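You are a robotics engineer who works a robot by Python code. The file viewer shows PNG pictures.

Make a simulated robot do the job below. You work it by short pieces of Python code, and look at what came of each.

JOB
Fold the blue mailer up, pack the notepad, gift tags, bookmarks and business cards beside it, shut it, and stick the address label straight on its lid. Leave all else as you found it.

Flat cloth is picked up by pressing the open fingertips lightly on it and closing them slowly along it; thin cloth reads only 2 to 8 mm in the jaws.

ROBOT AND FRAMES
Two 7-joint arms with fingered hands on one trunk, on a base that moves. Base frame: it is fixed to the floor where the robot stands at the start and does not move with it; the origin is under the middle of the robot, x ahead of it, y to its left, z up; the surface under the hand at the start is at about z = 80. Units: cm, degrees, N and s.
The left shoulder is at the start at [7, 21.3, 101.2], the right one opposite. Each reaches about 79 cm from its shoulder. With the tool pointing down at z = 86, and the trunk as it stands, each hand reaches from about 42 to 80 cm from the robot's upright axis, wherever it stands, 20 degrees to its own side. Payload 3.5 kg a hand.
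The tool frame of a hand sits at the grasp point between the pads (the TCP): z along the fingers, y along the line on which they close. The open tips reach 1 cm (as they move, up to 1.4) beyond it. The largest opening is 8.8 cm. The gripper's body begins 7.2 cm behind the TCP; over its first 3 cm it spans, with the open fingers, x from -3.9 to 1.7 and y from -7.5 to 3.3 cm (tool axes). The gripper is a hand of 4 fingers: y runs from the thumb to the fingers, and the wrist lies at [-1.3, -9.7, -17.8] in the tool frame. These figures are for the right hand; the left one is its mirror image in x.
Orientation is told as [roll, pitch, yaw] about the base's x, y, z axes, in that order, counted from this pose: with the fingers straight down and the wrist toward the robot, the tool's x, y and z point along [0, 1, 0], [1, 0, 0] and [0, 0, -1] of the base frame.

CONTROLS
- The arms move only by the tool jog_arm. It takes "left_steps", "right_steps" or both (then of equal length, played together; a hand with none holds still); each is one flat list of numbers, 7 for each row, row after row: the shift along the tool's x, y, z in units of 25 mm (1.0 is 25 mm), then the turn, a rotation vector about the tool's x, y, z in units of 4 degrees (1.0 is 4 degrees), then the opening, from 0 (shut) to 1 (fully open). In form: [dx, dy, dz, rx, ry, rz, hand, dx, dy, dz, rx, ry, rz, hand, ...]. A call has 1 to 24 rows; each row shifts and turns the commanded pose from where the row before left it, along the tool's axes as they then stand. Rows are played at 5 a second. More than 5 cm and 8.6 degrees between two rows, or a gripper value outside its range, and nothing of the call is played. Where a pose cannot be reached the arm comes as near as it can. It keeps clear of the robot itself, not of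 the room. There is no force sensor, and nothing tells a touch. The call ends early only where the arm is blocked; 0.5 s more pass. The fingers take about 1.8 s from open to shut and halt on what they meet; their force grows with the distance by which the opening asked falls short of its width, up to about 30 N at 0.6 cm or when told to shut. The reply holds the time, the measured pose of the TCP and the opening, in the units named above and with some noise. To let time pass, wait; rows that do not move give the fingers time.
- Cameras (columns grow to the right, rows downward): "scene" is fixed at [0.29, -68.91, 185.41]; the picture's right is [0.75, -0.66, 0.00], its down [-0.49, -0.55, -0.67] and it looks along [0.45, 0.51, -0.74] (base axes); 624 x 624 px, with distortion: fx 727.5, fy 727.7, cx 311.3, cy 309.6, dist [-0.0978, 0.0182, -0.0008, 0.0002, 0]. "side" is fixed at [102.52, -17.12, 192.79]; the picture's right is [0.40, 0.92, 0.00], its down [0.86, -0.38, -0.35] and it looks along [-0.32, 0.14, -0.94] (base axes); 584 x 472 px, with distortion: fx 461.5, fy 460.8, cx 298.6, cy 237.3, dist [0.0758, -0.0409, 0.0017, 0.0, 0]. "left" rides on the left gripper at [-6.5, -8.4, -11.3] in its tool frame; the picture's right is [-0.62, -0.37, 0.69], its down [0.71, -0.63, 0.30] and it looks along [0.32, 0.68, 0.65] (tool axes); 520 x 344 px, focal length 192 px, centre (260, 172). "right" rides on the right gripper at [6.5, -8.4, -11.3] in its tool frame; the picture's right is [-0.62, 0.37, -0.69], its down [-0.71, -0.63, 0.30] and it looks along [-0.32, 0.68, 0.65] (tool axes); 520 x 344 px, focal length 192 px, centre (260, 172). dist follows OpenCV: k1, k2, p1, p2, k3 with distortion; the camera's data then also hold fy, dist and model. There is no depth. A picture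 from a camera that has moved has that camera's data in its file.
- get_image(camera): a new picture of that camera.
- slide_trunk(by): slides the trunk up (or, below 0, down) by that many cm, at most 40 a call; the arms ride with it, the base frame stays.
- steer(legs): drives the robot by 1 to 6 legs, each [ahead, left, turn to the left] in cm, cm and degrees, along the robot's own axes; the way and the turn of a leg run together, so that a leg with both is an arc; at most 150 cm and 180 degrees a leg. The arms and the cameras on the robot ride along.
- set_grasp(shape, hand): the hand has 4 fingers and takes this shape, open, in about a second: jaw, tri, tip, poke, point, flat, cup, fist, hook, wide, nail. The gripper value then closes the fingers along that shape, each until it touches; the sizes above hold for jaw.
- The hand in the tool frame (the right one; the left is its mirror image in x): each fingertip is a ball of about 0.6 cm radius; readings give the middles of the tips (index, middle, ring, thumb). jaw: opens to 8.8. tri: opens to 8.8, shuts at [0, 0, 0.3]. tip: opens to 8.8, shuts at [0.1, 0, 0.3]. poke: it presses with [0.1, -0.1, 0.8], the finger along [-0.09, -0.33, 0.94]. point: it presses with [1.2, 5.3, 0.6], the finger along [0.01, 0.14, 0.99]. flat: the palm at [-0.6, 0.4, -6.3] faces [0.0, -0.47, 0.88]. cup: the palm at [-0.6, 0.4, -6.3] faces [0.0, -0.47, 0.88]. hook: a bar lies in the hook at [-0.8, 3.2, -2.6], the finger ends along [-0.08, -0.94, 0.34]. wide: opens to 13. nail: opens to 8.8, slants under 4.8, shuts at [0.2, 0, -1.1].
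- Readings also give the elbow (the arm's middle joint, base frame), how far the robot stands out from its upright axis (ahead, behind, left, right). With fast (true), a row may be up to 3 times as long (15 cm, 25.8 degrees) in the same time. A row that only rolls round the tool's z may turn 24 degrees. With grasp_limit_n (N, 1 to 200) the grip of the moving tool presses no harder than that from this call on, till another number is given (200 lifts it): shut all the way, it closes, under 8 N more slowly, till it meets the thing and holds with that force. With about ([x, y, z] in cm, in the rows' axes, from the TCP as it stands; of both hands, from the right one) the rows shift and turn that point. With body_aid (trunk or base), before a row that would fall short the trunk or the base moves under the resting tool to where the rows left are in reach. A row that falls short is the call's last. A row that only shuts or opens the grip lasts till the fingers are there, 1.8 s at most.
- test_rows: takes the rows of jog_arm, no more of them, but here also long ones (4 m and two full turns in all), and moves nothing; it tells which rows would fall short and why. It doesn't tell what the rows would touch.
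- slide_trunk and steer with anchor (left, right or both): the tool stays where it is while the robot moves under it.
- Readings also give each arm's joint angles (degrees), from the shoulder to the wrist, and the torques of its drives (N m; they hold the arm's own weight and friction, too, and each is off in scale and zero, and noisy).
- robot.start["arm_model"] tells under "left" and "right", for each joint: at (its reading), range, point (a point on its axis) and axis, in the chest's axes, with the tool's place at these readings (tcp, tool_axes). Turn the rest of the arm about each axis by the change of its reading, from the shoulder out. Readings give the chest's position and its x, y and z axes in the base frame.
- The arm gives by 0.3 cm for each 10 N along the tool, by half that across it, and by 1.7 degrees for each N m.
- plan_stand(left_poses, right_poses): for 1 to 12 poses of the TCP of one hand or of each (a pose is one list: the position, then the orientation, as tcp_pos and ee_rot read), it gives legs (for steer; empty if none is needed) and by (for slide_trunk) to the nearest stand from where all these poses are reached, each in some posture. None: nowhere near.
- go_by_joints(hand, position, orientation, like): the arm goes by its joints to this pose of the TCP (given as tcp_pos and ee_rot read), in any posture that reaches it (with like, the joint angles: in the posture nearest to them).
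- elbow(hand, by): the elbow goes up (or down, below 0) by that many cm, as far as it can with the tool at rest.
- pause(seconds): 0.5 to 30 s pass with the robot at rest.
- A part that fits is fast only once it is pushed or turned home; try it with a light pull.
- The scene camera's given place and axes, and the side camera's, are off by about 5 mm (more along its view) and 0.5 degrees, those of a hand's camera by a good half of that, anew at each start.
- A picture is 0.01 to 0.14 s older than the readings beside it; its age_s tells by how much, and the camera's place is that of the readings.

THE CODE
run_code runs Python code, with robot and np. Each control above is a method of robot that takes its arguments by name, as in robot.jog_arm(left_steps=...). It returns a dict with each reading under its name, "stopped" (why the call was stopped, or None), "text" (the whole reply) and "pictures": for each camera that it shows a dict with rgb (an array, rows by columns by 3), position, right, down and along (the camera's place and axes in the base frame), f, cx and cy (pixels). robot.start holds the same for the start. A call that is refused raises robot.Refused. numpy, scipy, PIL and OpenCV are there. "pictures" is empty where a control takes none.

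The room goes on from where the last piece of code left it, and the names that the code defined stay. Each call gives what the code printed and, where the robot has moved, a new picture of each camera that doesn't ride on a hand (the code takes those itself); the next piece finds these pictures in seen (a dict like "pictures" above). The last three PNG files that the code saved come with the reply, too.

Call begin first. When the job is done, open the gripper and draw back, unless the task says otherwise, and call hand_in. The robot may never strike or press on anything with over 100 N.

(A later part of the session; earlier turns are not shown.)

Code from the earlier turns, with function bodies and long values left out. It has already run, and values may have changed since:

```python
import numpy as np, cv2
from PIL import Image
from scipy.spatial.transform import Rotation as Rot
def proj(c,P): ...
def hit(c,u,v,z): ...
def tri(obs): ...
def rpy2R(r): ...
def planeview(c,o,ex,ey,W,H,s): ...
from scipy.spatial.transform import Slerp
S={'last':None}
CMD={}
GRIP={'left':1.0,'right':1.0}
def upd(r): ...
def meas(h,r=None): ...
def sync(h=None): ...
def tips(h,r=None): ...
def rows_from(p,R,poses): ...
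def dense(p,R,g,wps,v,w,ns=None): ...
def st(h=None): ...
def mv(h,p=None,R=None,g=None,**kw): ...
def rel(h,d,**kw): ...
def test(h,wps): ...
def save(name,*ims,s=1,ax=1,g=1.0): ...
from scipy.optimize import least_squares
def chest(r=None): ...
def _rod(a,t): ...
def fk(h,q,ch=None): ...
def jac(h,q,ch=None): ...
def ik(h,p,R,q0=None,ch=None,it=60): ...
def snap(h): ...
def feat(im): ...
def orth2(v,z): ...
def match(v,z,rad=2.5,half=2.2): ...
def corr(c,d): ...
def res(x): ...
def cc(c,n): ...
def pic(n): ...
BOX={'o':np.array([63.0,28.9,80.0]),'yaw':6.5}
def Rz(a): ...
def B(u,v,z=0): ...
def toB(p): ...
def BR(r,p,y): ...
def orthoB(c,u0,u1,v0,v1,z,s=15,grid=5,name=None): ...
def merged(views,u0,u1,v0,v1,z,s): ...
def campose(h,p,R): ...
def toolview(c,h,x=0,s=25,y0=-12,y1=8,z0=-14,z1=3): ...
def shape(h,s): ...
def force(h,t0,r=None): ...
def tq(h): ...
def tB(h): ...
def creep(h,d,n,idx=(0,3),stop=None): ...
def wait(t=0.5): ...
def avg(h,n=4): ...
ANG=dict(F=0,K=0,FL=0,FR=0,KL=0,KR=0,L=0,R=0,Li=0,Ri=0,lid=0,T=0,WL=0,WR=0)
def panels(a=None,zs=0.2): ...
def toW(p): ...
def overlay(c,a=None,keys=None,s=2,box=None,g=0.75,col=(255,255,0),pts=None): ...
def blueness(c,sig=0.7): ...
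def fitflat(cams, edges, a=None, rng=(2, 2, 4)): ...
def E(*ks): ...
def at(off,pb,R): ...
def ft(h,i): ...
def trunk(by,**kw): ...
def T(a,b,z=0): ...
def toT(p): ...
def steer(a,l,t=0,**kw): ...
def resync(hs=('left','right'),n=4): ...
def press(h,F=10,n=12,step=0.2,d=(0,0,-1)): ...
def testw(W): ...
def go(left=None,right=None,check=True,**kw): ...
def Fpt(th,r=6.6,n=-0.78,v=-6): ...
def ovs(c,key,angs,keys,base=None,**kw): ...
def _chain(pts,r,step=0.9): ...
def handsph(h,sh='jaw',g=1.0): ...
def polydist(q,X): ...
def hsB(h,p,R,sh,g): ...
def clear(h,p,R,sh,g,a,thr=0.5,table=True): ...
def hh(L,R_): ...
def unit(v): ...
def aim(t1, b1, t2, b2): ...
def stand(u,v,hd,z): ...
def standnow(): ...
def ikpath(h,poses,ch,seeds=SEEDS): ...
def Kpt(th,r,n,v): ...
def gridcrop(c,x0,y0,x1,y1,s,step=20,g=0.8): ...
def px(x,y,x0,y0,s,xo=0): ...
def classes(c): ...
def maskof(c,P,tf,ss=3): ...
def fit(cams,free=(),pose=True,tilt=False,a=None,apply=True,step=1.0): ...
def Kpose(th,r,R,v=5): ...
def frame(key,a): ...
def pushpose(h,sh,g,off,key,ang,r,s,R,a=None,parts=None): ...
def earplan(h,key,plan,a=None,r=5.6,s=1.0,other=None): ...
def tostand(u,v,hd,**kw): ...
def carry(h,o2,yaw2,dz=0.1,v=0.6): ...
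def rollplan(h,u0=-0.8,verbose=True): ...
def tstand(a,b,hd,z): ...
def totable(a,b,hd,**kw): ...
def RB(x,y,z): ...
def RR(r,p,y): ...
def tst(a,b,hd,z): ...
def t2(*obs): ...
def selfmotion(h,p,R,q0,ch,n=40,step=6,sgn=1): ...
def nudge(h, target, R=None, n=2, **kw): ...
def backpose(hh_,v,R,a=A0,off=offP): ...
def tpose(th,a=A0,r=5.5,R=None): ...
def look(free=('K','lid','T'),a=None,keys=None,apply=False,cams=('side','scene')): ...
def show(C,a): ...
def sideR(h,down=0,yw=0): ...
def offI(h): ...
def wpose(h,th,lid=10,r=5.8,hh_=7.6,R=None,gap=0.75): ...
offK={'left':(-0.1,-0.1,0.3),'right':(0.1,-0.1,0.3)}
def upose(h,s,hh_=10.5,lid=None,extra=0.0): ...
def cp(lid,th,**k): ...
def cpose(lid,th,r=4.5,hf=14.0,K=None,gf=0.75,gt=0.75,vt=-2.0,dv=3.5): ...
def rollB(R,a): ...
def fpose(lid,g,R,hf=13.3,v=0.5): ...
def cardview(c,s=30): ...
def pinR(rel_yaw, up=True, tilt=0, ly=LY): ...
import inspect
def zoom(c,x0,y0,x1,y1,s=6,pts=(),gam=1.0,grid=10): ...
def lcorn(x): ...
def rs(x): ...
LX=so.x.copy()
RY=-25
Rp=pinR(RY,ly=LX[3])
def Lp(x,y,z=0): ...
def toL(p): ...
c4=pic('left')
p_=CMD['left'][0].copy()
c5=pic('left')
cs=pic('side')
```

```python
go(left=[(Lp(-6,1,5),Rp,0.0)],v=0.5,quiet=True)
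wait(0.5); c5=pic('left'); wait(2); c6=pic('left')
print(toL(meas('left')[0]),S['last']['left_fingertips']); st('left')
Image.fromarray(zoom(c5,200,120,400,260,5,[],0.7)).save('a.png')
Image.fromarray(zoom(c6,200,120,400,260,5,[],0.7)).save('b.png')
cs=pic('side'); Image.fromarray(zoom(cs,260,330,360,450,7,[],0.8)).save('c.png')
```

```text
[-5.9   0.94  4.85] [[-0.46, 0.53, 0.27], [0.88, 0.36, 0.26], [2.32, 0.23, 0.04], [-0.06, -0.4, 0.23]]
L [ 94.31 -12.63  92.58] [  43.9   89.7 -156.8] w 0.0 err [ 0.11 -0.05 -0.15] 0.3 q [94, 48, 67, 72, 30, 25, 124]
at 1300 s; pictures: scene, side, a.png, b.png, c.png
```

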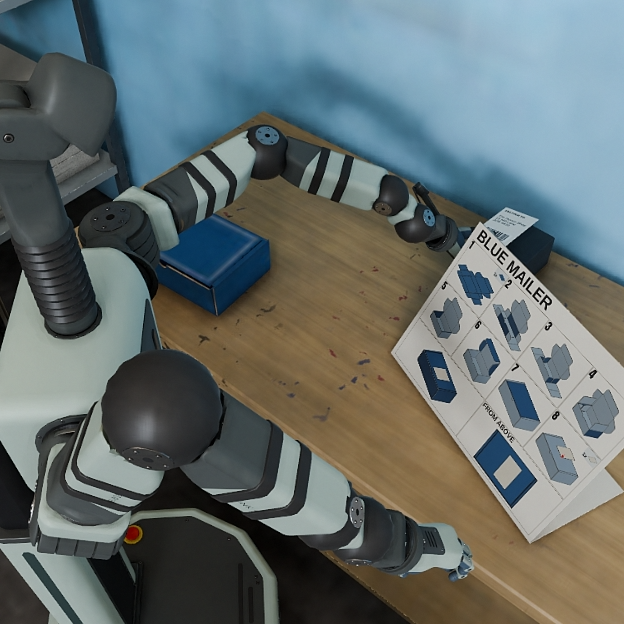

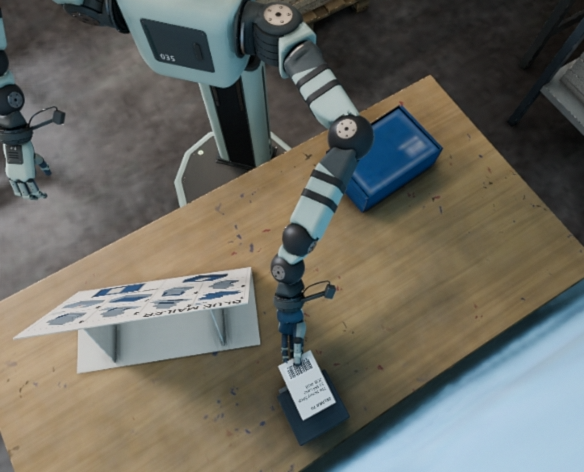

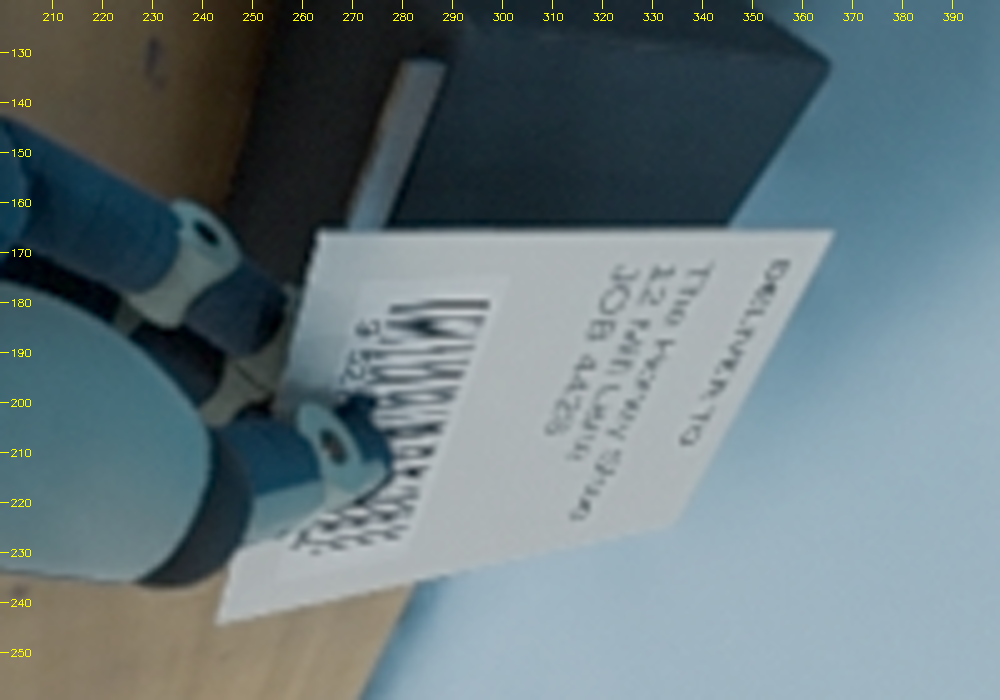

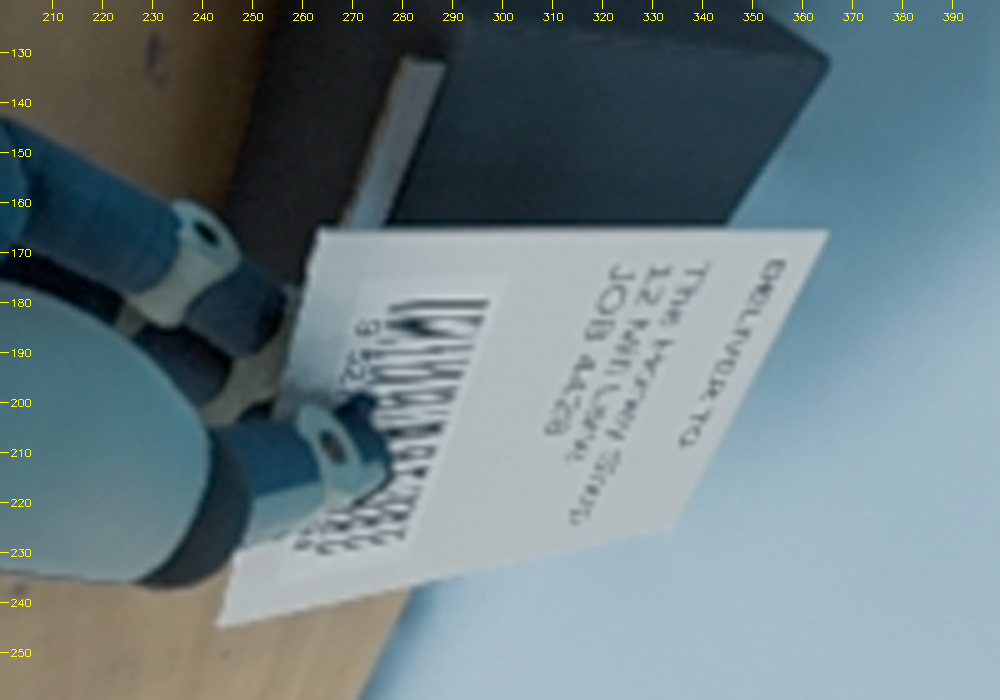

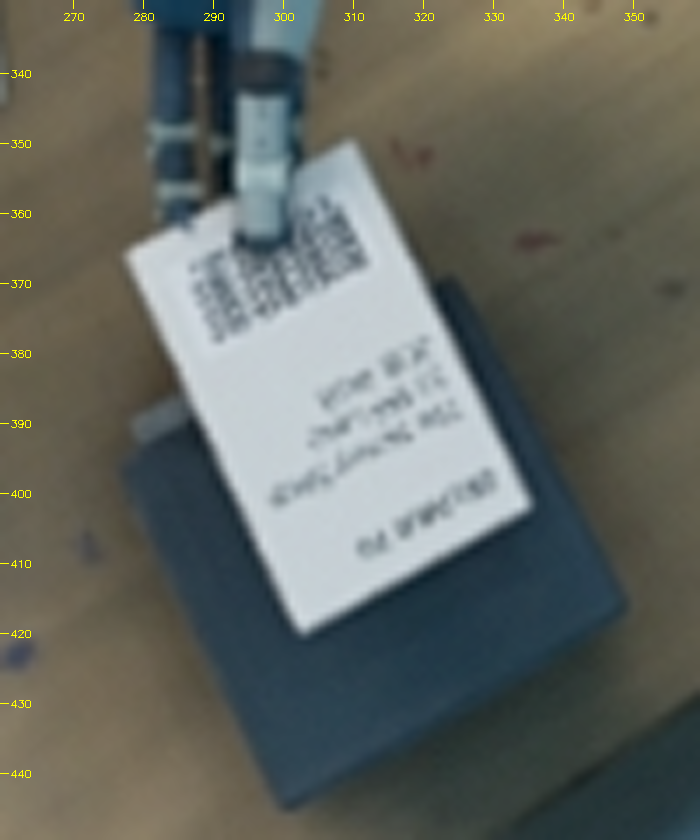

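```python
LL,LW=11.4,7.6
def lc(p,R): return np.array([p+R@[sx*LL/2,sy*LW/2,0] for sx,sy in ((1,1),(1,-1),(-1,-1),(-1,1))])
def fitlabel(OB,p0,R0_):
    def rs(x):
        P_=lc(x[:3],Rot.from_rotvec(x[3:]).as_matrix()@R0_)
        return np.concatenate([np.ravel(proj(c,P_[k]))-u for c,d in OB for k,u in d.items()])
    so=least_squares(rs,np.r_[p0,0,0,0]); R_=Rot.from_rotvec(so.x[3:]).as_matrix()@R0_
    print('res',so.fun); print('label',so.x[:3],Rot.from_matrix(R_).as_euler('xyz',degrees=True))
    return so.x[:3],R_
pm_,Rm_=meas('left')
HC={0:(365.8,165.4),1:(334.3,224.5),2:(242.5,244.8),3:(263.3,165.2)}
pl_,Rl_=fitlabel([(c6,HC),(cs,{0:(335.8,402.3),1:(302.6,420.6),2:(277.2,366),3:(310,349.3)})],pm_+[4.6,0,0],Rz(3))
pl2,Rl2=fitlabel([(c6,HC)],pm_+[4.6,0,0],Rz(3))
LT=(Rm_.T@(pl_-pm_),Rm_.T@Rl_); print(LT, Rl_.T@(pm_-pl_),Rl2.T@(pm_-pl2))
go(left=[(np.array([92,-7,101.]),Rp,0.0),(np.array([85,1,103.]),Rp,0.0)],v=1.0)
```

```text
res [-0.59  0.41  0.24  0.18  0.38 -0.61 -0.02  0.54 -0.22 -0.59  0.33 -0.84  0.96 -0.19  0.18  0.58]
label [ 98.96 -12.62  92.62] [-9.94  0.77  2.92]
res [-0.09 -0.08  0.14  0.04 -0.15 -0.05  0.1   0.07]
label [ 98.84 -12.5   92.71] [-9.73  1.18  2.71]
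(array([-1.66, -0.06,  4.35]), array([[-0.4 , -0.9 , -0.16],
       [ 0.01,  0.17, -0.99],
       [ 0.92, -0.4 , -0.06]])) [-4.65  0.24 -0.06] [-4.53  0.12 -0.21]
L [ 84.94   0.98 102.94] [  55.6   89.8 -145.1] w 0.0 err [-0.06 -0.02 -0.06] 0.2 q [114, 81, 74, 111, 55, 30, 126]
at 1305 s; pictures: scene, side
```

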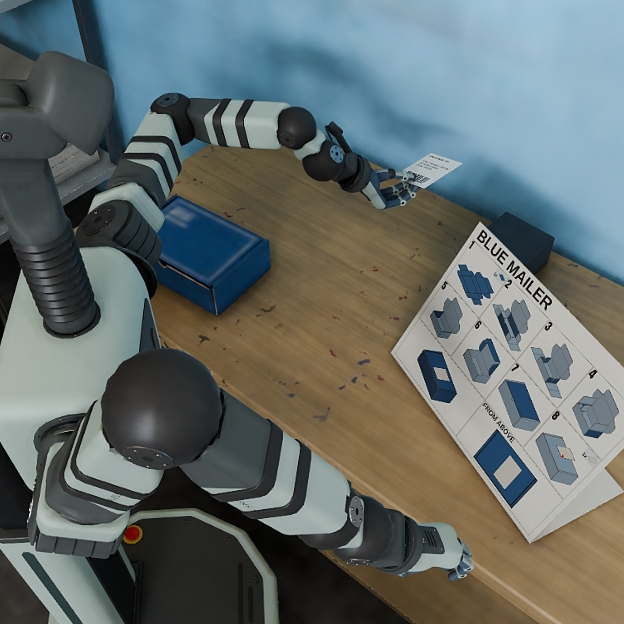

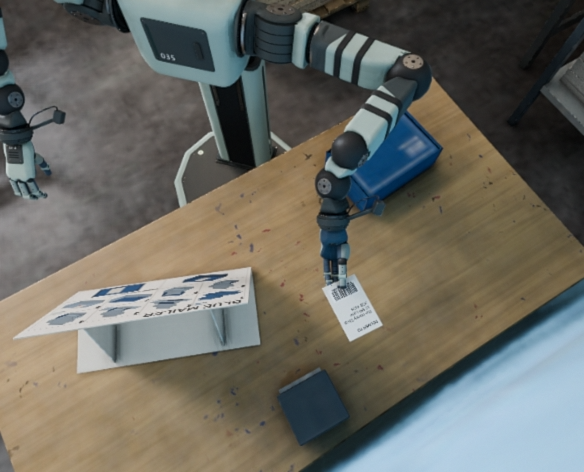

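```python
def Ry(t): return Rot.from_euler('y',t,degrees=True).as_matrix()
LU,LV,LZ=0.1,-2.05,8.2
def labelpose(tilt,h=0,du=0,dv=0,dyaw=0):
    # the far edge stands h over its place on the lid; the near end is raised by tilt
    Rl=Rz(BOX['yaw']+dyaw)@Ry(tilt); far=B(LU+du+LL/2,LV+dv,LZ+h)
    return far-Rl@[LL/2,0,0],Rl
def tcpfor(pl,Rl):
    R=Rl@LT[1].T; return pl-R@LT[0],R
print(BOX,offK)
for stn_ in [(-55,0,0,116),(-55,-5,0,116),(-52,-8,0,116),(-55,-10,10,116),(-55,0,0,112)]:
    ch_=stand(*stn_); print(stn_)
    for tl_,h_ in ((0,12),(15,4),(15,0)):
        p_,R_=tcpfor(*labelpose(tl_,h_))
        q_,e=ik('left',p_,R_,q0=np.array([90,23,80,104,60,19,140.]),ch=ch_); print('  L',toB(p_),q_.round(),round(e,3))
    for yw in (45,70):
        R_=Rz(BOX['yaw'])@rpy2R([0,0,yw]); p_=B(4.5,-2,8.6)-R_@offK['right']
        q_,e=ik('right',p_,R_,q0=np.array([130,40,10,100,-8,8,-23.]),ch=ch_); print('  R',yw,q_.round(),round(e,3))
```

```text
{'o': array([54.2 , 29.51, 80.  ]), 'yaw': 11.3} {'left': (-0.1, -0.1, 0.3), 'right': (0.1, -0.1, 0.3)}
(-55, 0, 0, 116)
  L [-4.55 -1.81 20.14] [102.  12.  81. 119.  79.  43. 169.] 0.01
  L [-4.21 -1.81 14.82] [ 95.  15.  84. 110.  73.  31. 156.] 0.004
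  L [-4.21 -1.81 10.82] [ 87.  15.  85. 108.  71.  38. 150.] 0.002
  R 45 [115.   1.  23.  79.  -3.  -9. -40.] 0.001
  R 70 [109.   2.  19.  65. -18. -29. -57.] 0.0
(-55, -5, 0, 116)
  L [-4.55 -1.81 20.14] [103.  23.  80. 126.  75.  44. 163.] 0.013
  L [-4.21 -1.81 14.82] [ 96.  25.  82. 117.  70.  31. 152.] 0.002
  L [-4.21 -1.81 10.82] [ 89.  26.  82. 115.  67.  37. 146.] 0.016
  R 45 [113.  -4.  27.  74.   3. -10. -38.] 0.001
  R 70 [107.  -4.  23.  60. -14. -29. -54.] 0.001
(-52, -8, 0, 116)
  L [-4.55 -1.81 20.14] [107.  26.  75. 136.  77.  44. 172.] 0.062
  L [-4.21 -1.81 14.82] [ 99.  31.  80. 127.  71.  32. 157.] 0.008
  L [-4.21 -1.81 10.82] [ 89.  31.  81. 124.  69.  39. 151.] 0.003
  R 45 [115.  -6.  32.  79.   7.  -5. -36.] 0.002
  R 70 [111.  -5.  26.  69. -10. -23. -54.] 0.002
(-55, -10, 10, 116)
  L [-4.55 -1.81 20.14] [ 98.  25.  83. 122.  63.  42. 141.] 0.011
  L [-4.21 -1.81 14.82] [ 96.  23.  82. 112.  62.  27. 138.] 0.005
  L [-4.21 -1.81 10.82] [ 91.  23.  79. 110.  57.  31. 133.] 0.003
  R 45 [116.   0.  24.  81.   4.  -4. -32.] 0.001
  R 70 [112.   2.  20.  70. -13. -22. -51.] 0.0
(-55, 0, 0, 112)
  L [-4.55 -1.81 20.14] [110.  12.  82. 120.  78.  35. 170.] 0.024
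  L [-4.21 -1.81 14.82] [103.  15.  84. 112.  74.  24. 159.] 0.006
  L [-4.21 -1.81 10.82] [ 95.  15.  84. 110.  73.  31. 156.] 0.004
  R 45 [121.   2.  23.  81.  -2. -13. -39.] 0.0
  R 70 [115.   2.  20.  67. -17. -32. -55.] 0.0
at 1305 s; pictures: none, as the robot has not moved
```

```python
for stn_ in [(-57,-12,15,119),(-56,-16,20,119),(-58,-8,12,120),(-54,-18,20,120)]:
    ch_=stand(*stn_); print(stn_,B(*stn_[:2],0))
    for tl_,h_ in ((0,12),(15,4),(15,0)):
        p_,R_=tcpfor(*labelpose(tl_,h_))
        q_,e=ik('left',p_,R_,q0=np.array([90,30,75,104,50,25,130.]),ch=ch_); print('  L',toB(p_),q_.round(),round(e,3))
    for yw in (45,70):
        R_=Rz(BOX['yaw'])@rpy2R([0,0,yw]); p_=B(4.5,-2,8.6)-R_@offK['right']
        q_,e=ik('right',p_,R_,q0=np.array([130,40,10,100,-8,8,-23.]),ch=ch_); print('  R',yw,q_.round(),round(e,3))
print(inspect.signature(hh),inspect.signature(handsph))
```

```text
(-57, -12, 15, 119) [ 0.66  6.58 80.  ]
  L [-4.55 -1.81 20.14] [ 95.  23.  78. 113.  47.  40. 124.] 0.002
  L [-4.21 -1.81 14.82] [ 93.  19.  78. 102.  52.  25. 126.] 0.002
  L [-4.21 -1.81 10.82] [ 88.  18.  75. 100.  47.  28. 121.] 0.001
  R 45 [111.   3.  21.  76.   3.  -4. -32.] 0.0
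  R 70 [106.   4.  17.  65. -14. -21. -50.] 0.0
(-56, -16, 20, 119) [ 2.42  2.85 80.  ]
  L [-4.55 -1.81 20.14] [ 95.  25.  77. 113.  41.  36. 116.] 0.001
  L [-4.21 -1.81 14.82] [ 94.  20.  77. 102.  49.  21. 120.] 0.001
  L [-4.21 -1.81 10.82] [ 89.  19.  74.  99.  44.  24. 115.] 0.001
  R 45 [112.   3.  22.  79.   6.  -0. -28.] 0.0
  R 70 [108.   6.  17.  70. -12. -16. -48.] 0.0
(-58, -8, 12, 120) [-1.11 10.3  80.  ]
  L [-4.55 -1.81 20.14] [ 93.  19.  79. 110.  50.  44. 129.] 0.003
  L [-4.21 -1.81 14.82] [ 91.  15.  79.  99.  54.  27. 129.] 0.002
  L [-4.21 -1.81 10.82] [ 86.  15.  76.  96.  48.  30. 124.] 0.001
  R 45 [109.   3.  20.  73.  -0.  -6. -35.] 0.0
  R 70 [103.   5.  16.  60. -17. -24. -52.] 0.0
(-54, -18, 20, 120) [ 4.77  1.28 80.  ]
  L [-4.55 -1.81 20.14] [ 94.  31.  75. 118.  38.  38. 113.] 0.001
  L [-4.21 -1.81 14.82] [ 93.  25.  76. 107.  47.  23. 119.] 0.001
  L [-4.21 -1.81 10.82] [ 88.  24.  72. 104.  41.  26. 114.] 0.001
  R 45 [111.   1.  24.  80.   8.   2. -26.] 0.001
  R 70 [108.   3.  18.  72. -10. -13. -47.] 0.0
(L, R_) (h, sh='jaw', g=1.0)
at 1305 s; pictures: none, as the robot has not moved
```

```python
trunk(119-chest()[0][2]); resync()
tostand(-57,-12,15); resync(); st()
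print(toB(meas('left')[0]),toB(meas('right')[0]))
c6=pic('left'); Image.fromarray(zoom(c6,200,120,400,260,4,[],0.7)).save('a.png')
```

```text
None [12.99, -2.72, 118.98]
leg [-13.78   8.55] 63.0 ends at table a,b [-38.91 -45.34]
steer None [-0.1, 6.83, 25.3]
[-57.1 -11.3  14.  119. ]
L [ 30.54  72.66 108.47] [ 46.1  89.8 -92.3] w 0.0 err [0. 0. 0.] 0.1 q [113, 82, 75, 111, 55, 30, 126]
R [ 52.01   5.54 102.35] [ 0.  -0.3 35.4] w 4.35 err [-0.  0.  0.] 0.0 q [158, 11, -9, 130, -8, 8, -23]
[-14.75  46.95  28.47] [ -6.85 -23.08  22.35]
at 1314 s; pictures: scene, side, a.png
```

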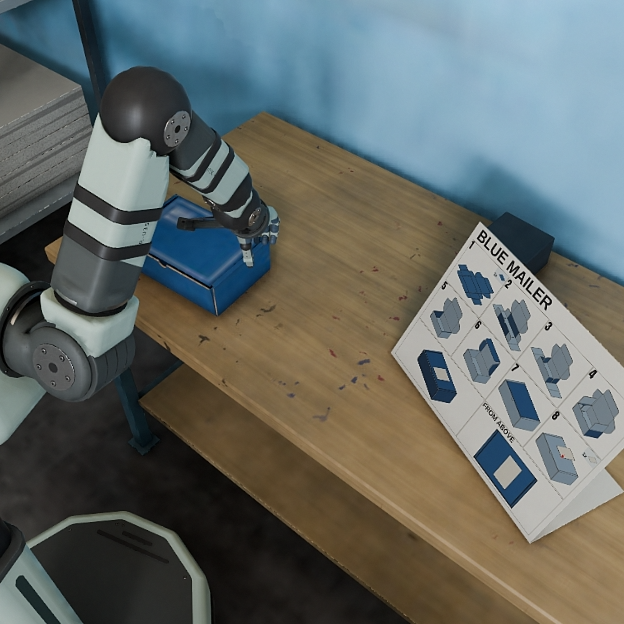

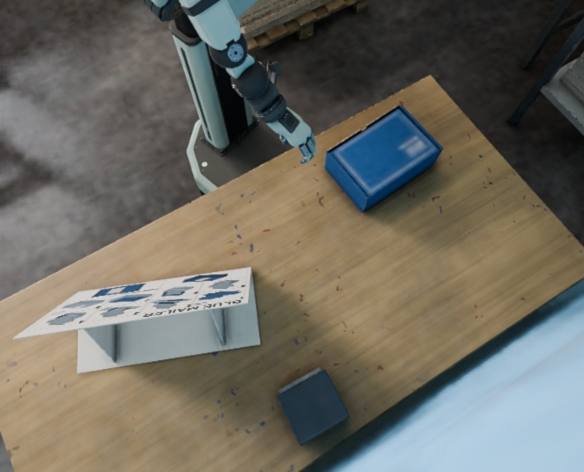

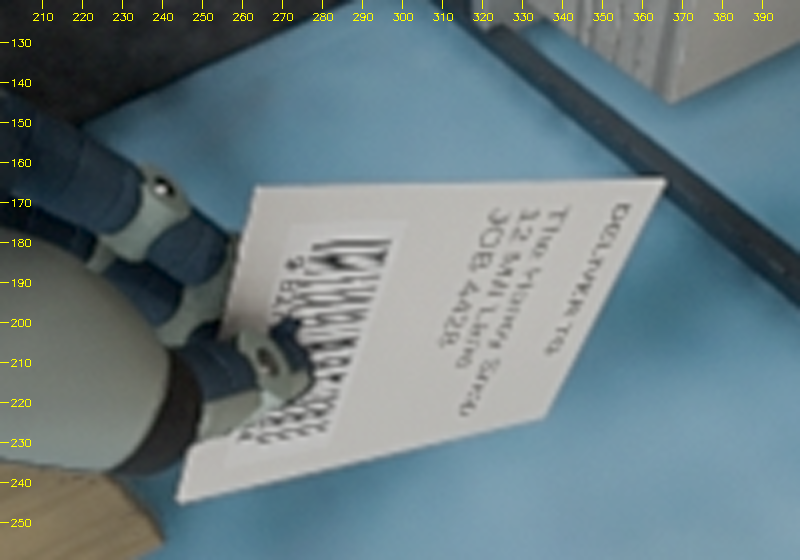

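```python
cs=pic('side'); cr=pic('right')
im=orthoB(cs,-13,13,-17,17,8.15,s=25,grid=5)
print(type(im)); 
save('a.png',im)
save('b.png',orthoB(cr,-13,13,-17,17,8.15,s=25,grid=5))
save('c.png',cr['rgb'],s=2)
P_=panels(ANG); print({k:np.round(v,2).tolist() for k,v in P_.items() if k in('lid','F','K')})
```

```text
<class 'numpy.ndarray'>
{'F': [[-8.25, -12.35, 0.2], [-8.66, -12.35, 7.99], [-8.66, 12.35, 7.99], [-8.25, 12.35, 0.2]], 'K': [[8.25, -12.35, 0.2], [8.18, -12.35, 8.05], [8.18, 12.35, 8.05], [8.25, 12.35, 0.2]], 'lid': [[8.18, -11.5, 8.05], [-7.82, -11.5, 8.05], [-7.82, 11.5, 8.05], [8.18, 11.5, 8.05]]}
at 1314 s; pictures: a.png, b.png, c.png
```

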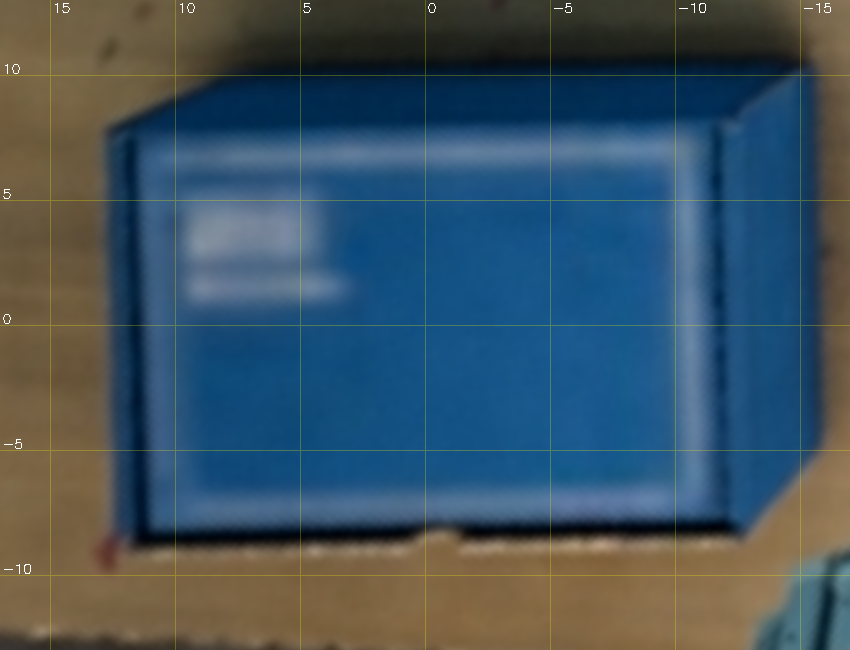

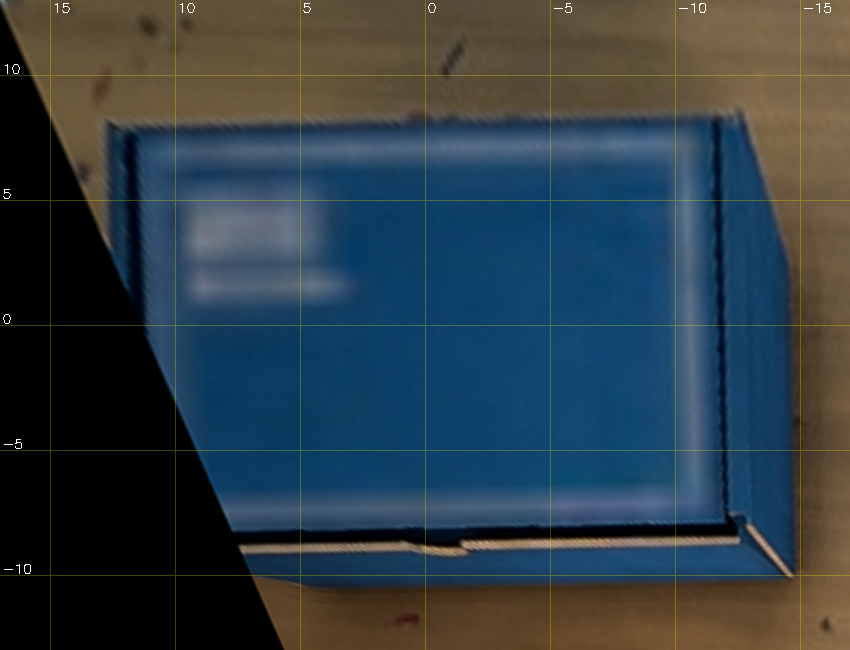

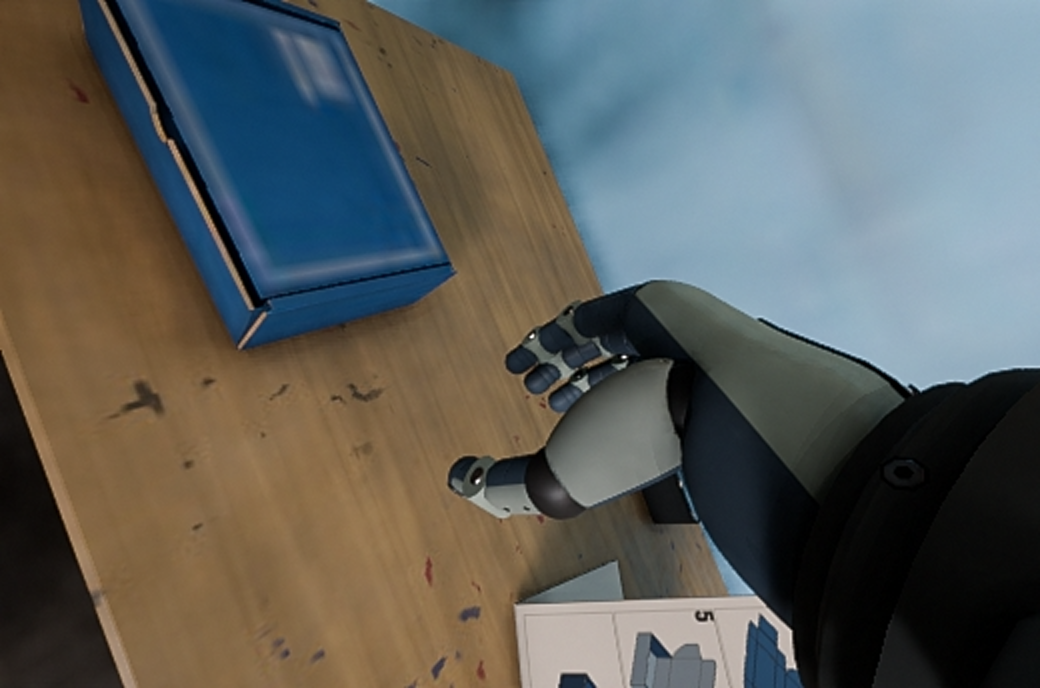

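```python
BOX['o']=B(-0.05,-0.15,0); BOX['yaw']=12.45; Q=Rz(BOX['yaw'])
shape('right','poke')
p1,R1=tcpfor(*labelpose(15,8))
p0,R0c=CMD['left']
Rm=Slerp([0,1],Rot.from_matrix([R0c,R1]))(0.6).as_matrix()
go(left=[(B(-6,20,24),Rm,0.0),(p1,R1,0.0)],v=1.6)
wait(0.5)
c6=pic('left'); cs=pic('side'); cr=pic('right')
pl_,Rl_=labelpose(15,8)
def zl(c,P_,m=25,s=None,gam=0.8):
    u=np.array([np.ravel(proj(c,p)) for p in P_]); H_,W_=c['rgb'].shape[:2]
    x0,y0=np.maximum(u.min(0)-m,0).astype(int); x1,y1=np.minimum(u.max(0)+m,[W_,H_]).astype(int)
    s=s or int(max(2,min(9,900//max(x1-x0,y1-y0))))
    print(u.round(1).tolist())
    return zoom(c,x0,y0,x1,y1,s,list(P_),gam)
for c_,n_ in ((c6,'a.png'),(cs,'b.png'),(cr,'c.png')): Image.fromarray(zl(c_,lc(pl_,Rl_))).save(n_)
```

```text
L [50.51 26.7  98.47] [ -9.   72.5 158.4] w 0.0 err [ 0.05  0.02 -0.35] 0.2 q [101, 18, 77, 104, 55, 20, 134]
[[365.9, 166.8], [334.5, 226.2], [240.8, 246.4], [261.1, 167.0]]
[[411.6, 146.3], [387.1, 162.7], [359.7, 123.3], [384.6, 107.4]]
[[205.3, 25.7], [227.3, 72.6], [164.1, 41.9], [129.0, -31.7]]
at 1324 s; pictures: scene, side, a.png, b.png, c.png
```

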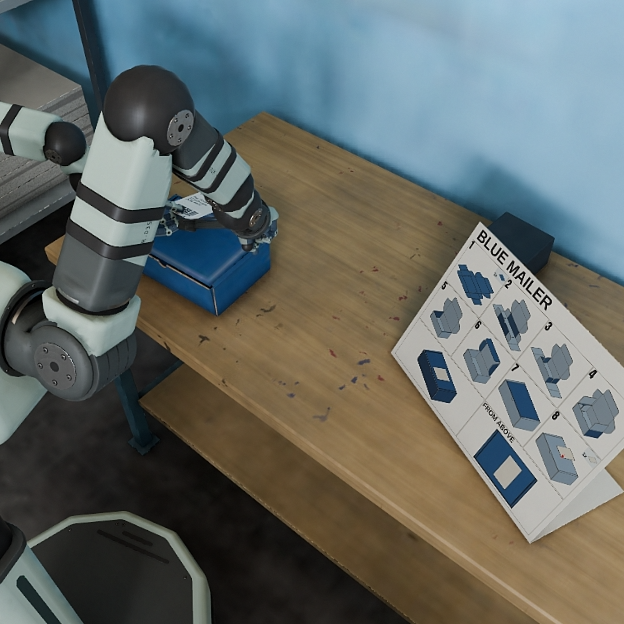

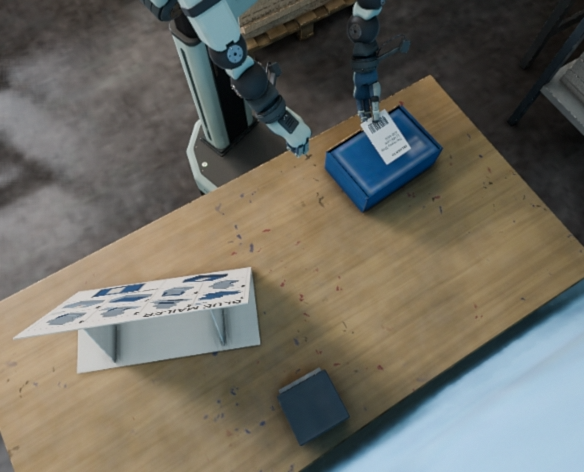

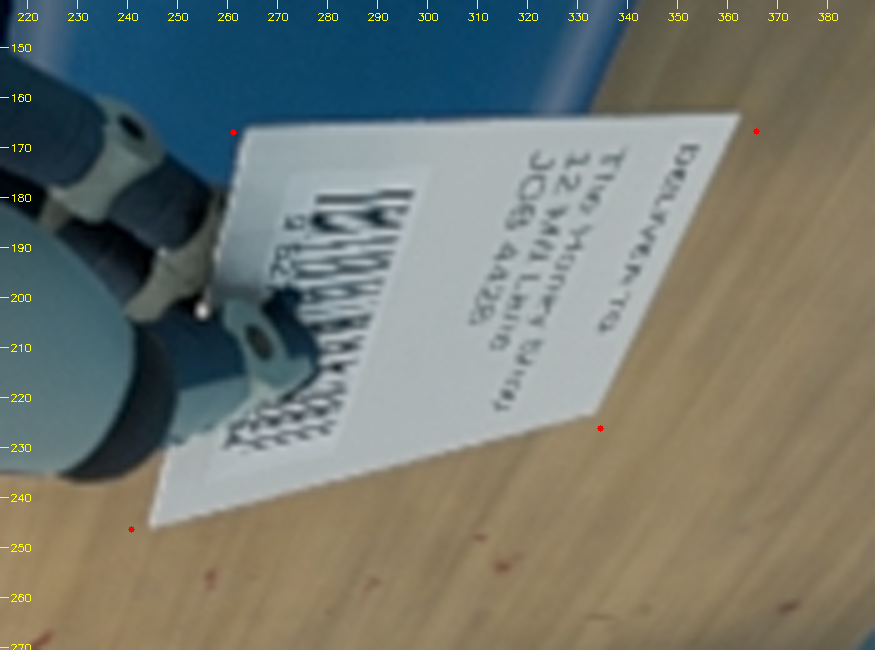

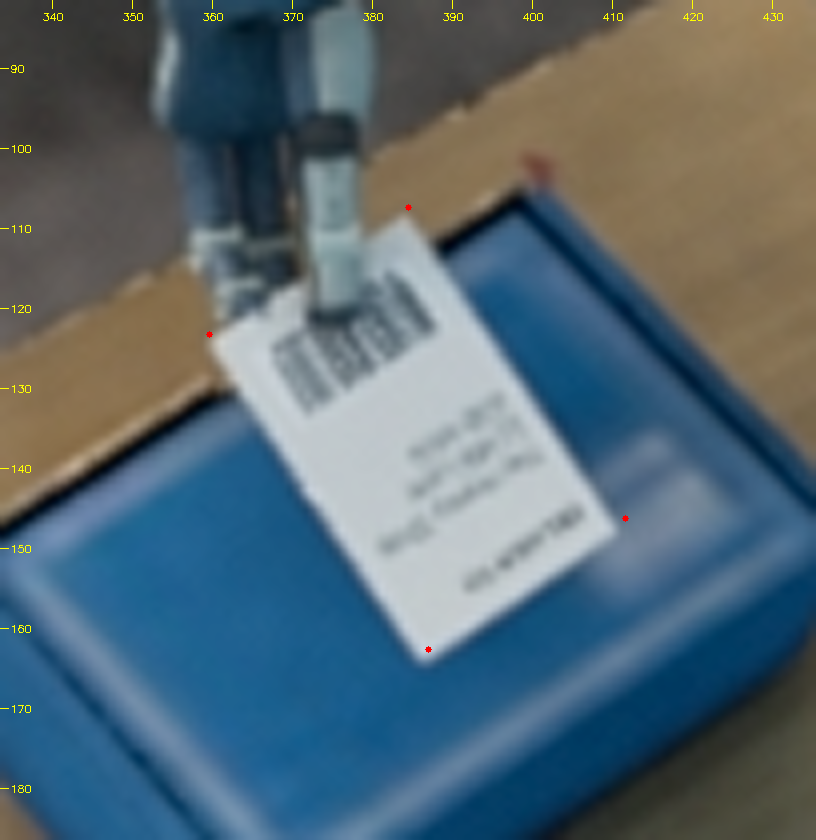

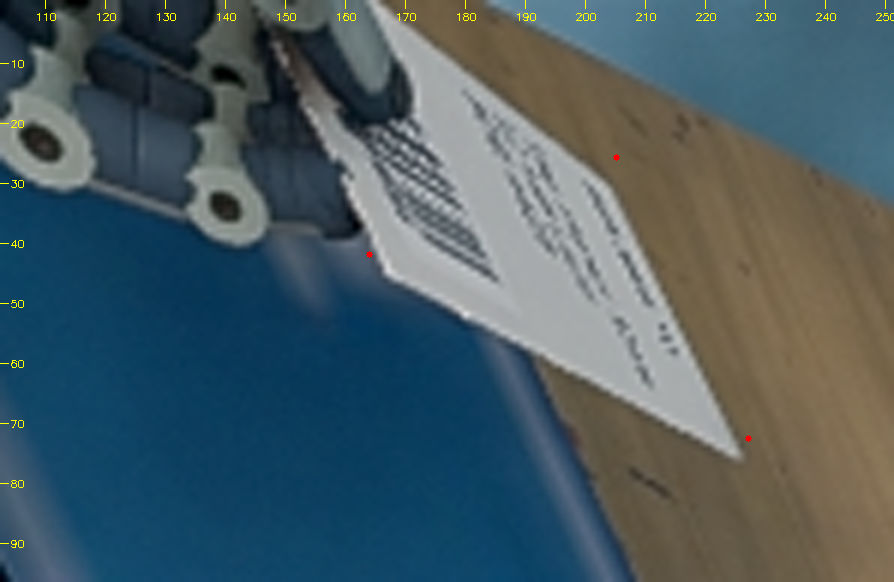

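```python
pm_,Rm_=meas('left')
OB=[(c6,{0:(362.8,163),1:(333.4,223),2:(244.2,246.2),3:(263.2,165.8)}),(cs,{0:(410.8,148),1:(386.6,164.8),2:(359.6,124.3),3:(384,108.2)}),(cr,{0:(204.3,30.5),1:(226.5,76.5),2:(166.8,45)})]
pl_,Rl_=fitlabel(OB,pl_,Rl_); print(np.array([toB(p) for p in lc(pl_,Rl_)]))
pl2,Rl2=fitlabel(OB[:1],pl_,Rl_); print(np.array([toB(p) for p in lc(pl2,Rl2)]))
LT=(Rm_.T@(pl_-pm_),Rm_.T@Rl_); print(Rl_.T@(pm_-pl_))
pL_,RL_=tcpfor(*labelpose(15,0))
for yw in (45,60,75):
    R_=Rz(BOX['yaw'])@rpy2R([0,0,yw]); p_=B(4.3,-2,8.6)-R_@offK['right']
    try: print(yw,hh((pL_,RL_,'jaw',0.0),(p_,R_,'poke',0.0)),toB(p_+R_@[6.5,-8.4,-11.3]))
    except Exception as e: print(e)
print(S['last']['right_fingertips'],GRIP)
```

```text
res [-0.89  1.04 -0.06  0.09 -0.13 -0.7   0.1   0.58  0.3   0.42  0.41 -0.15  0.59  0.54  0.69  0.94 -0.61 -0.42 -0.26 -1.09  0.17 -0.24]
label [55.14 27.4  97.23] [-1.26 17.05 12.65]
[[ 5.93  1.7  15.48]
 [ 6.   -5.9  15.64]
 [-4.9  -5.94 18.98]
 [-4.97  1.66 18.82]]
res [-0.19  0.12  0.34 -0.19 -0.27  0.02  0.15  0.02]
label [55.04 27.52 97.39] [-1.23 17.45 12.73]
[[ 5.83  1.85 15.6 ]
 [ 5.92 -5.75 15.75]
 [-4.96 -5.8  19.17]
 [-5.04  1.8  19.02]]
[-4.83  0.33 -0.18]
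45 (np.float64(4.1), 'thumb', 'cam') [-6.09 -3.34 20.2 ]
60 (np.float64(6.0), 'thumbtip', 'thumb') [-5.39 -5.99 20.2 ]
75 (np.float64(6.3), 'thumbtip', 'thumb') [-4.03 -8.36 20.2 ]
[[0.2, 0.01, 0.32], [-0.76, -0.28, -3.86], [-2.05, -0.62, -4.65], [0.53, -0.16, -3.45]] {'left': 0.0, 'right': 1.0}
at 1324 s; pictures: none, as the robot has not moved
```

```python
def onplane(c,u,v,p0,n):
    o=np.array(c['position']); d=np.ravel(hit(c,u,v,80))-o
    return o+d*((p0-o)@n)/(d@n)
J=[]
for u in [(109,24),(140,34),(108,31.5),(141,40),(158,39)]:
    p=onplane(cr,u[0],u[1],pm_+Rm_@[2.9,0,0],Rm_[:,0]); t=Rm_.T@(p-pm_); J.append(t); print(u,t)
for tl_ in (10,12,15,18):
    p_,R_=tcpfor(*labelpose(tl_,0))
    print(tl_,'tcp',toB(p_))
    for x_ in (-0.5,2.3):
        print('   ',[toB(p_+R_@np.array([x_,t[1],t[2]])).round(1).tolist() for t in J[:2]], toB(p_+R_@[x_,0.5,0.2]).round(1), toB(p_+R_@[x_,3.3,-7.2]).round(1))
save('a.png',cr['rgb'][:150,:280],s=3.5,g=1.4)
```

```text
(109, 24) [ 2.9   2.32 -2.65]
(140, 34) [ 2.9   0.97 -0.66]
(108, 31.5) [ 2.9   3.14 -2.35]
(141, 40) [ 2.9   1.48 -0.25]
(158, 39) [2.9  0.02 0.56]
10 tcp [-4.6  -1.72  9.85]
    [[-7.1, 0.2, 8.2], [-5.1, -0.8, 9.1]] [-4.3 -1.3  9.4] [-11.3   2.2   8.1]
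    [[-8.3, -2.3, 7.8], [-6.3, -3.3, 8.8]] [-5.5 -3.8  9.1] [-12.5  -0.3   7.8]
12 tcp [-4.54 -1.72 10.22]
    [[-7.1, 0.2, 8.6], [-5.1, -0.8, 9.5]] [-4.2 -1.3  9.7] [-11.3   2.2   8.7]
    [[-8.3, -2.3, 8.3], [-6.3, -3.3, 9.2]] [-5.4 -3.8  9.4] [-12.5  -0.3   8.4]
15 tcp [-4.42 -1.72 10.76]
    [[-7.0, 0.2, 9.3], [-5.0, -0.8, 10.1]] [-4.1 -1.3 10.3] [-11.2   2.2   9.6]
    [[-8.2, -2.3, 9.1], [-6.2, -3.3, 9.8]] [-5.4 -3.8 10. ] [-12.4  -0.3   9.4]
18 tcp [-4.27 -1.72 11.29]
    [[-6.9, 0.2, 10.0], [-4.9, -0.8, 10.6]] [-4.  -1.3 10.8] [-11.1   2.2  10.5]
    [[-8.2, -2.3, 9.8], [-6.1, -3.3, 10.4]] [-5.2 -3.8 10.6] [-12.3  -0.3  10.3]
at 1324 s; pictures: a.png
```

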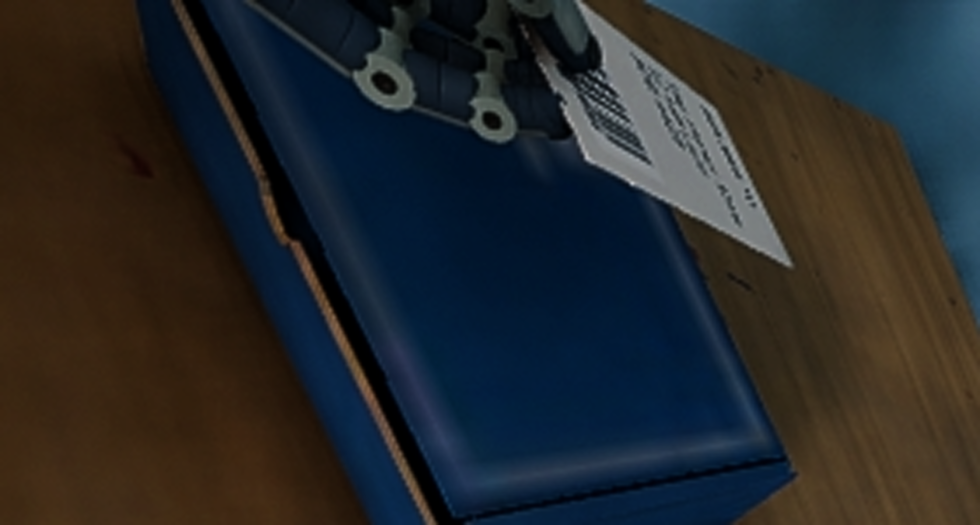

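```python
TL=19
RK=Rz(BOX['yaw'])@rpy2R([0,0,70])
def kp_(u,v,z): return B(u,v,z)-RK@offK['right']
p1,R1=tcpfor(*labelpose(TL,1.5))
go(left=[(p1,R1,0.0)],v=0.8,quiet=True)
go(right=[(kp_(2,-16,18),RK,1.0),(kp_(4.5,-9,14),RK,1.0)],v=1.5,quiet=True)
wait(0.5); st()
c6=pic('left'); cs=pic('side'); cr=pic('right')
pl_,Rl_=labelpose(TL,1.5)
for c_,n_ in ((c6,'a.png'),(cs,'b.png'),(cr,'c.png')): Image.fromarray(zl(c_,lc(pl_,Rl_))).save(n_)
```

```text
L [50.58 26.8  92.87] [ -8.7  69.9 158.3] w 0.0 err [ 0.14  0.04 -0.09] 0.4 q [95, 16, 72, 100, 50, 23, 130]
R [60.87 21.54 94.32] [-0.1  0.  82.5] w 0.0 err [ 0.24 -0.08  0.02] 0.1 q [118, 9, 6, 74, -26, -24, -50]
[[364.1, 165.8], [334.8, 225.6], [243.9, 248.9], [263.7, 168.5]]
[[405.4, 160.1], [382.1, 175.8], [357.2, 137.4], [380.9, 122.1]]
[[247.1, 137.4], [234.9, 189.2], [141.3, 107.2], [182.5, 49.9]]
at 1330 s; pictures: scene, side, a.png, b.png, c.png
```

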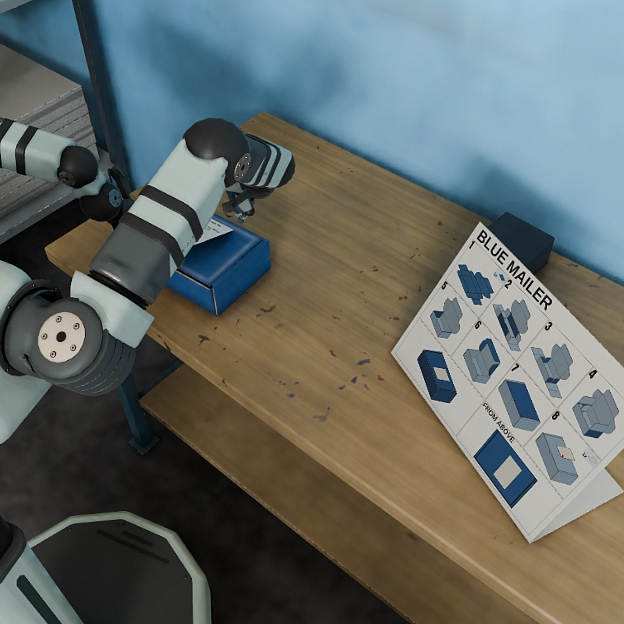

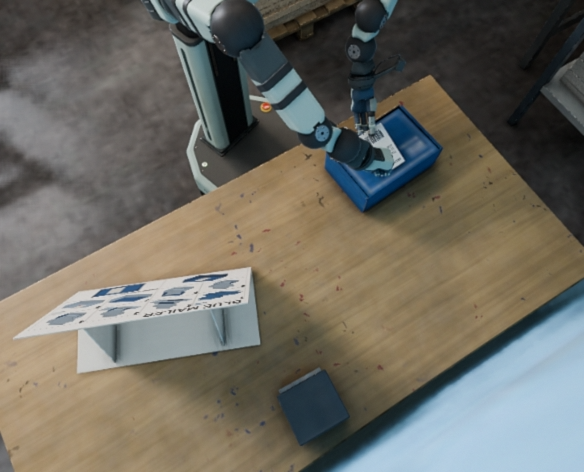

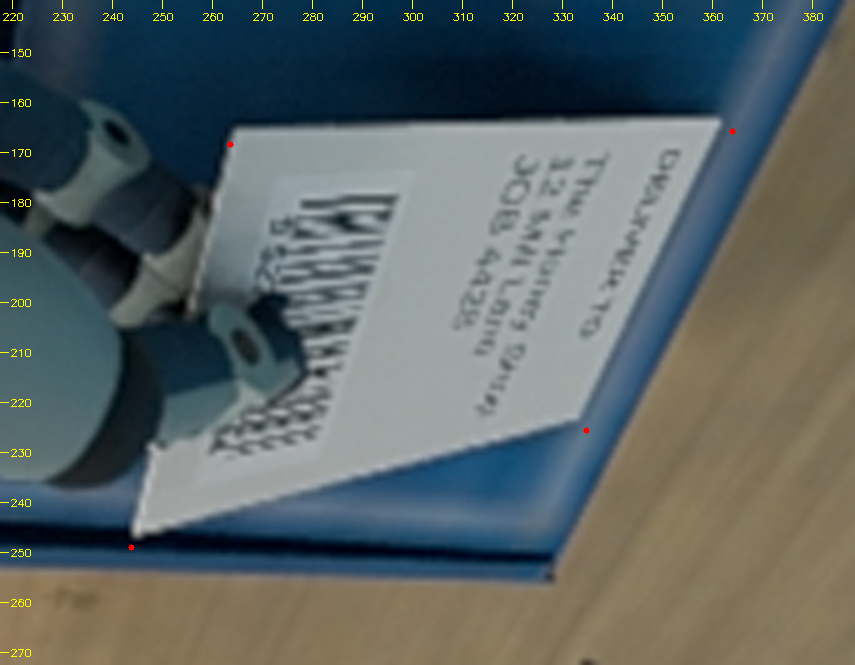

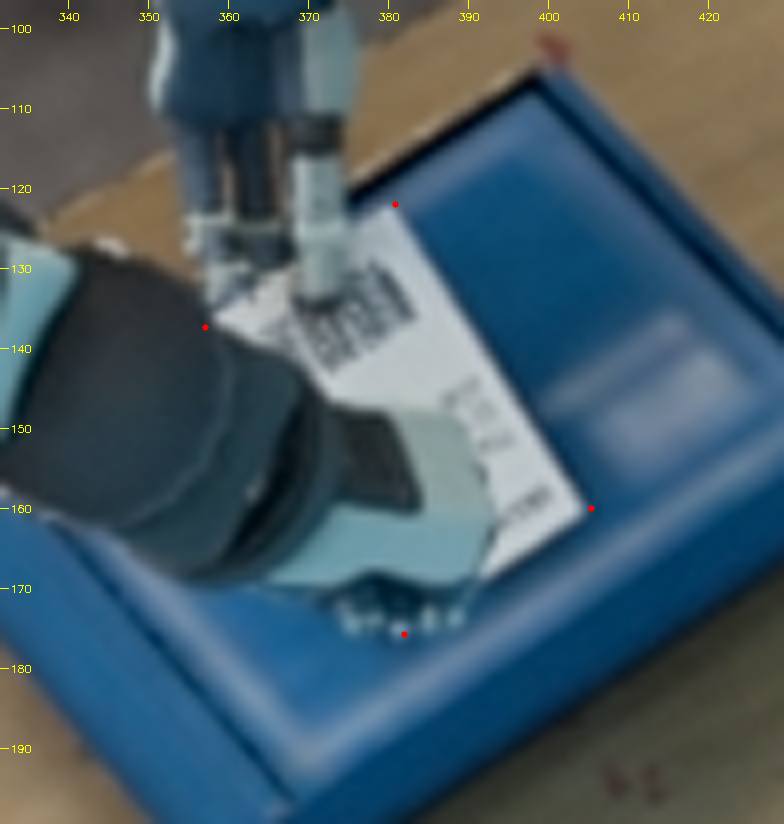

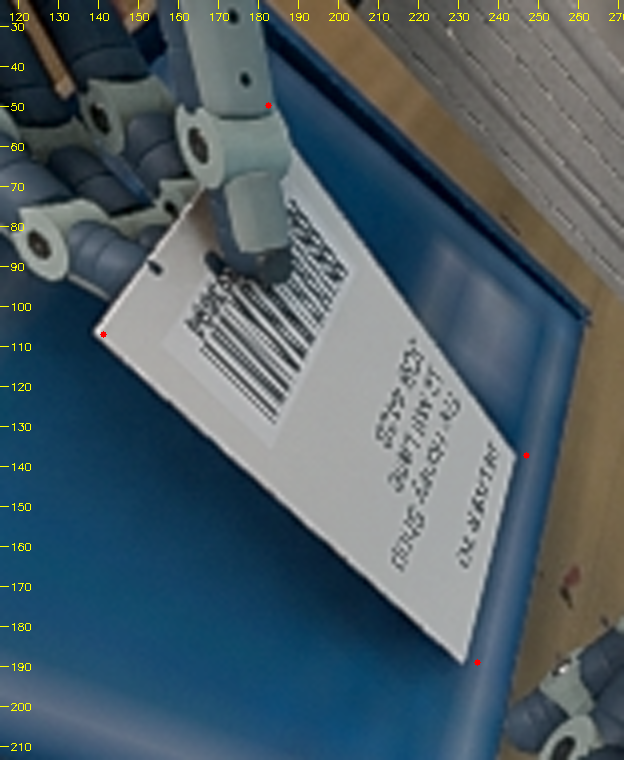

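```python
pm_,Rm_=meas('left')
OB=[(c6,{0:(362,163),1:(333.3,222.8),2:(244.2,247.4),3:(264.4,165.2)}),(cs,{0:(404.6,160.3),3:(380.3,121.5)}),(cr,{0:(244.6,137.5),1:(231.7,189.6),2:(138.6,106.5)})]
pl_,Rl_=fitlabel(OB,pl_,Rl_); print(np.array([toB(p) for p in lc(pl_,Rl_)]))
pl2,Rl2=fitlabel(OB[:1],pl_,Rl_); print(np.array([toB(p) for p in lc(pl2,Rl2)]))
print(np.array([toB(tri([c6,cr],[OB[0][1][k],OB[2][1][k]])[0]) for k in (0,1,2)]) if False else '')
save('a.png',orthoB(c6,-11,11,-15,15,8.15,s=30,grid=5),g=1.3)
save('b.png',orthoB(cr,-11,11,-15,15,8.15,s=30,grid=5),g=1.3)
```

```text
res [-0.52  0.67 -0.91  0.18 -1.05 -1.02 -1.04  0.78  0.46  0.05  0.81  0.62  0.44  0.21  0.34 -0.66  1.73  0.07]
label [54.92 27.52 91.31] [ 0.19 20.04 12.16]
[[ 5.71  1.82  9.37]
 [ 5.66 -5.78  9.35]
 [-5.05 -5.73 13.25]
 [-5.    1.87 13.28]]
res [-0.01 -0.16 -0.02  0.15 -0.03 -0.07  0.04  0.07]
label [54.92 27.62 91.42] [-0.49 20.54 12.09]
[[ 5.7   1.91  9.39]
 [ 5.68 -5.69  9.45]
 [-5.   -5.62 13.45]
 [-4.97  1.98 13.39]]
at 1330 s; pictures: a.png, b.png
```

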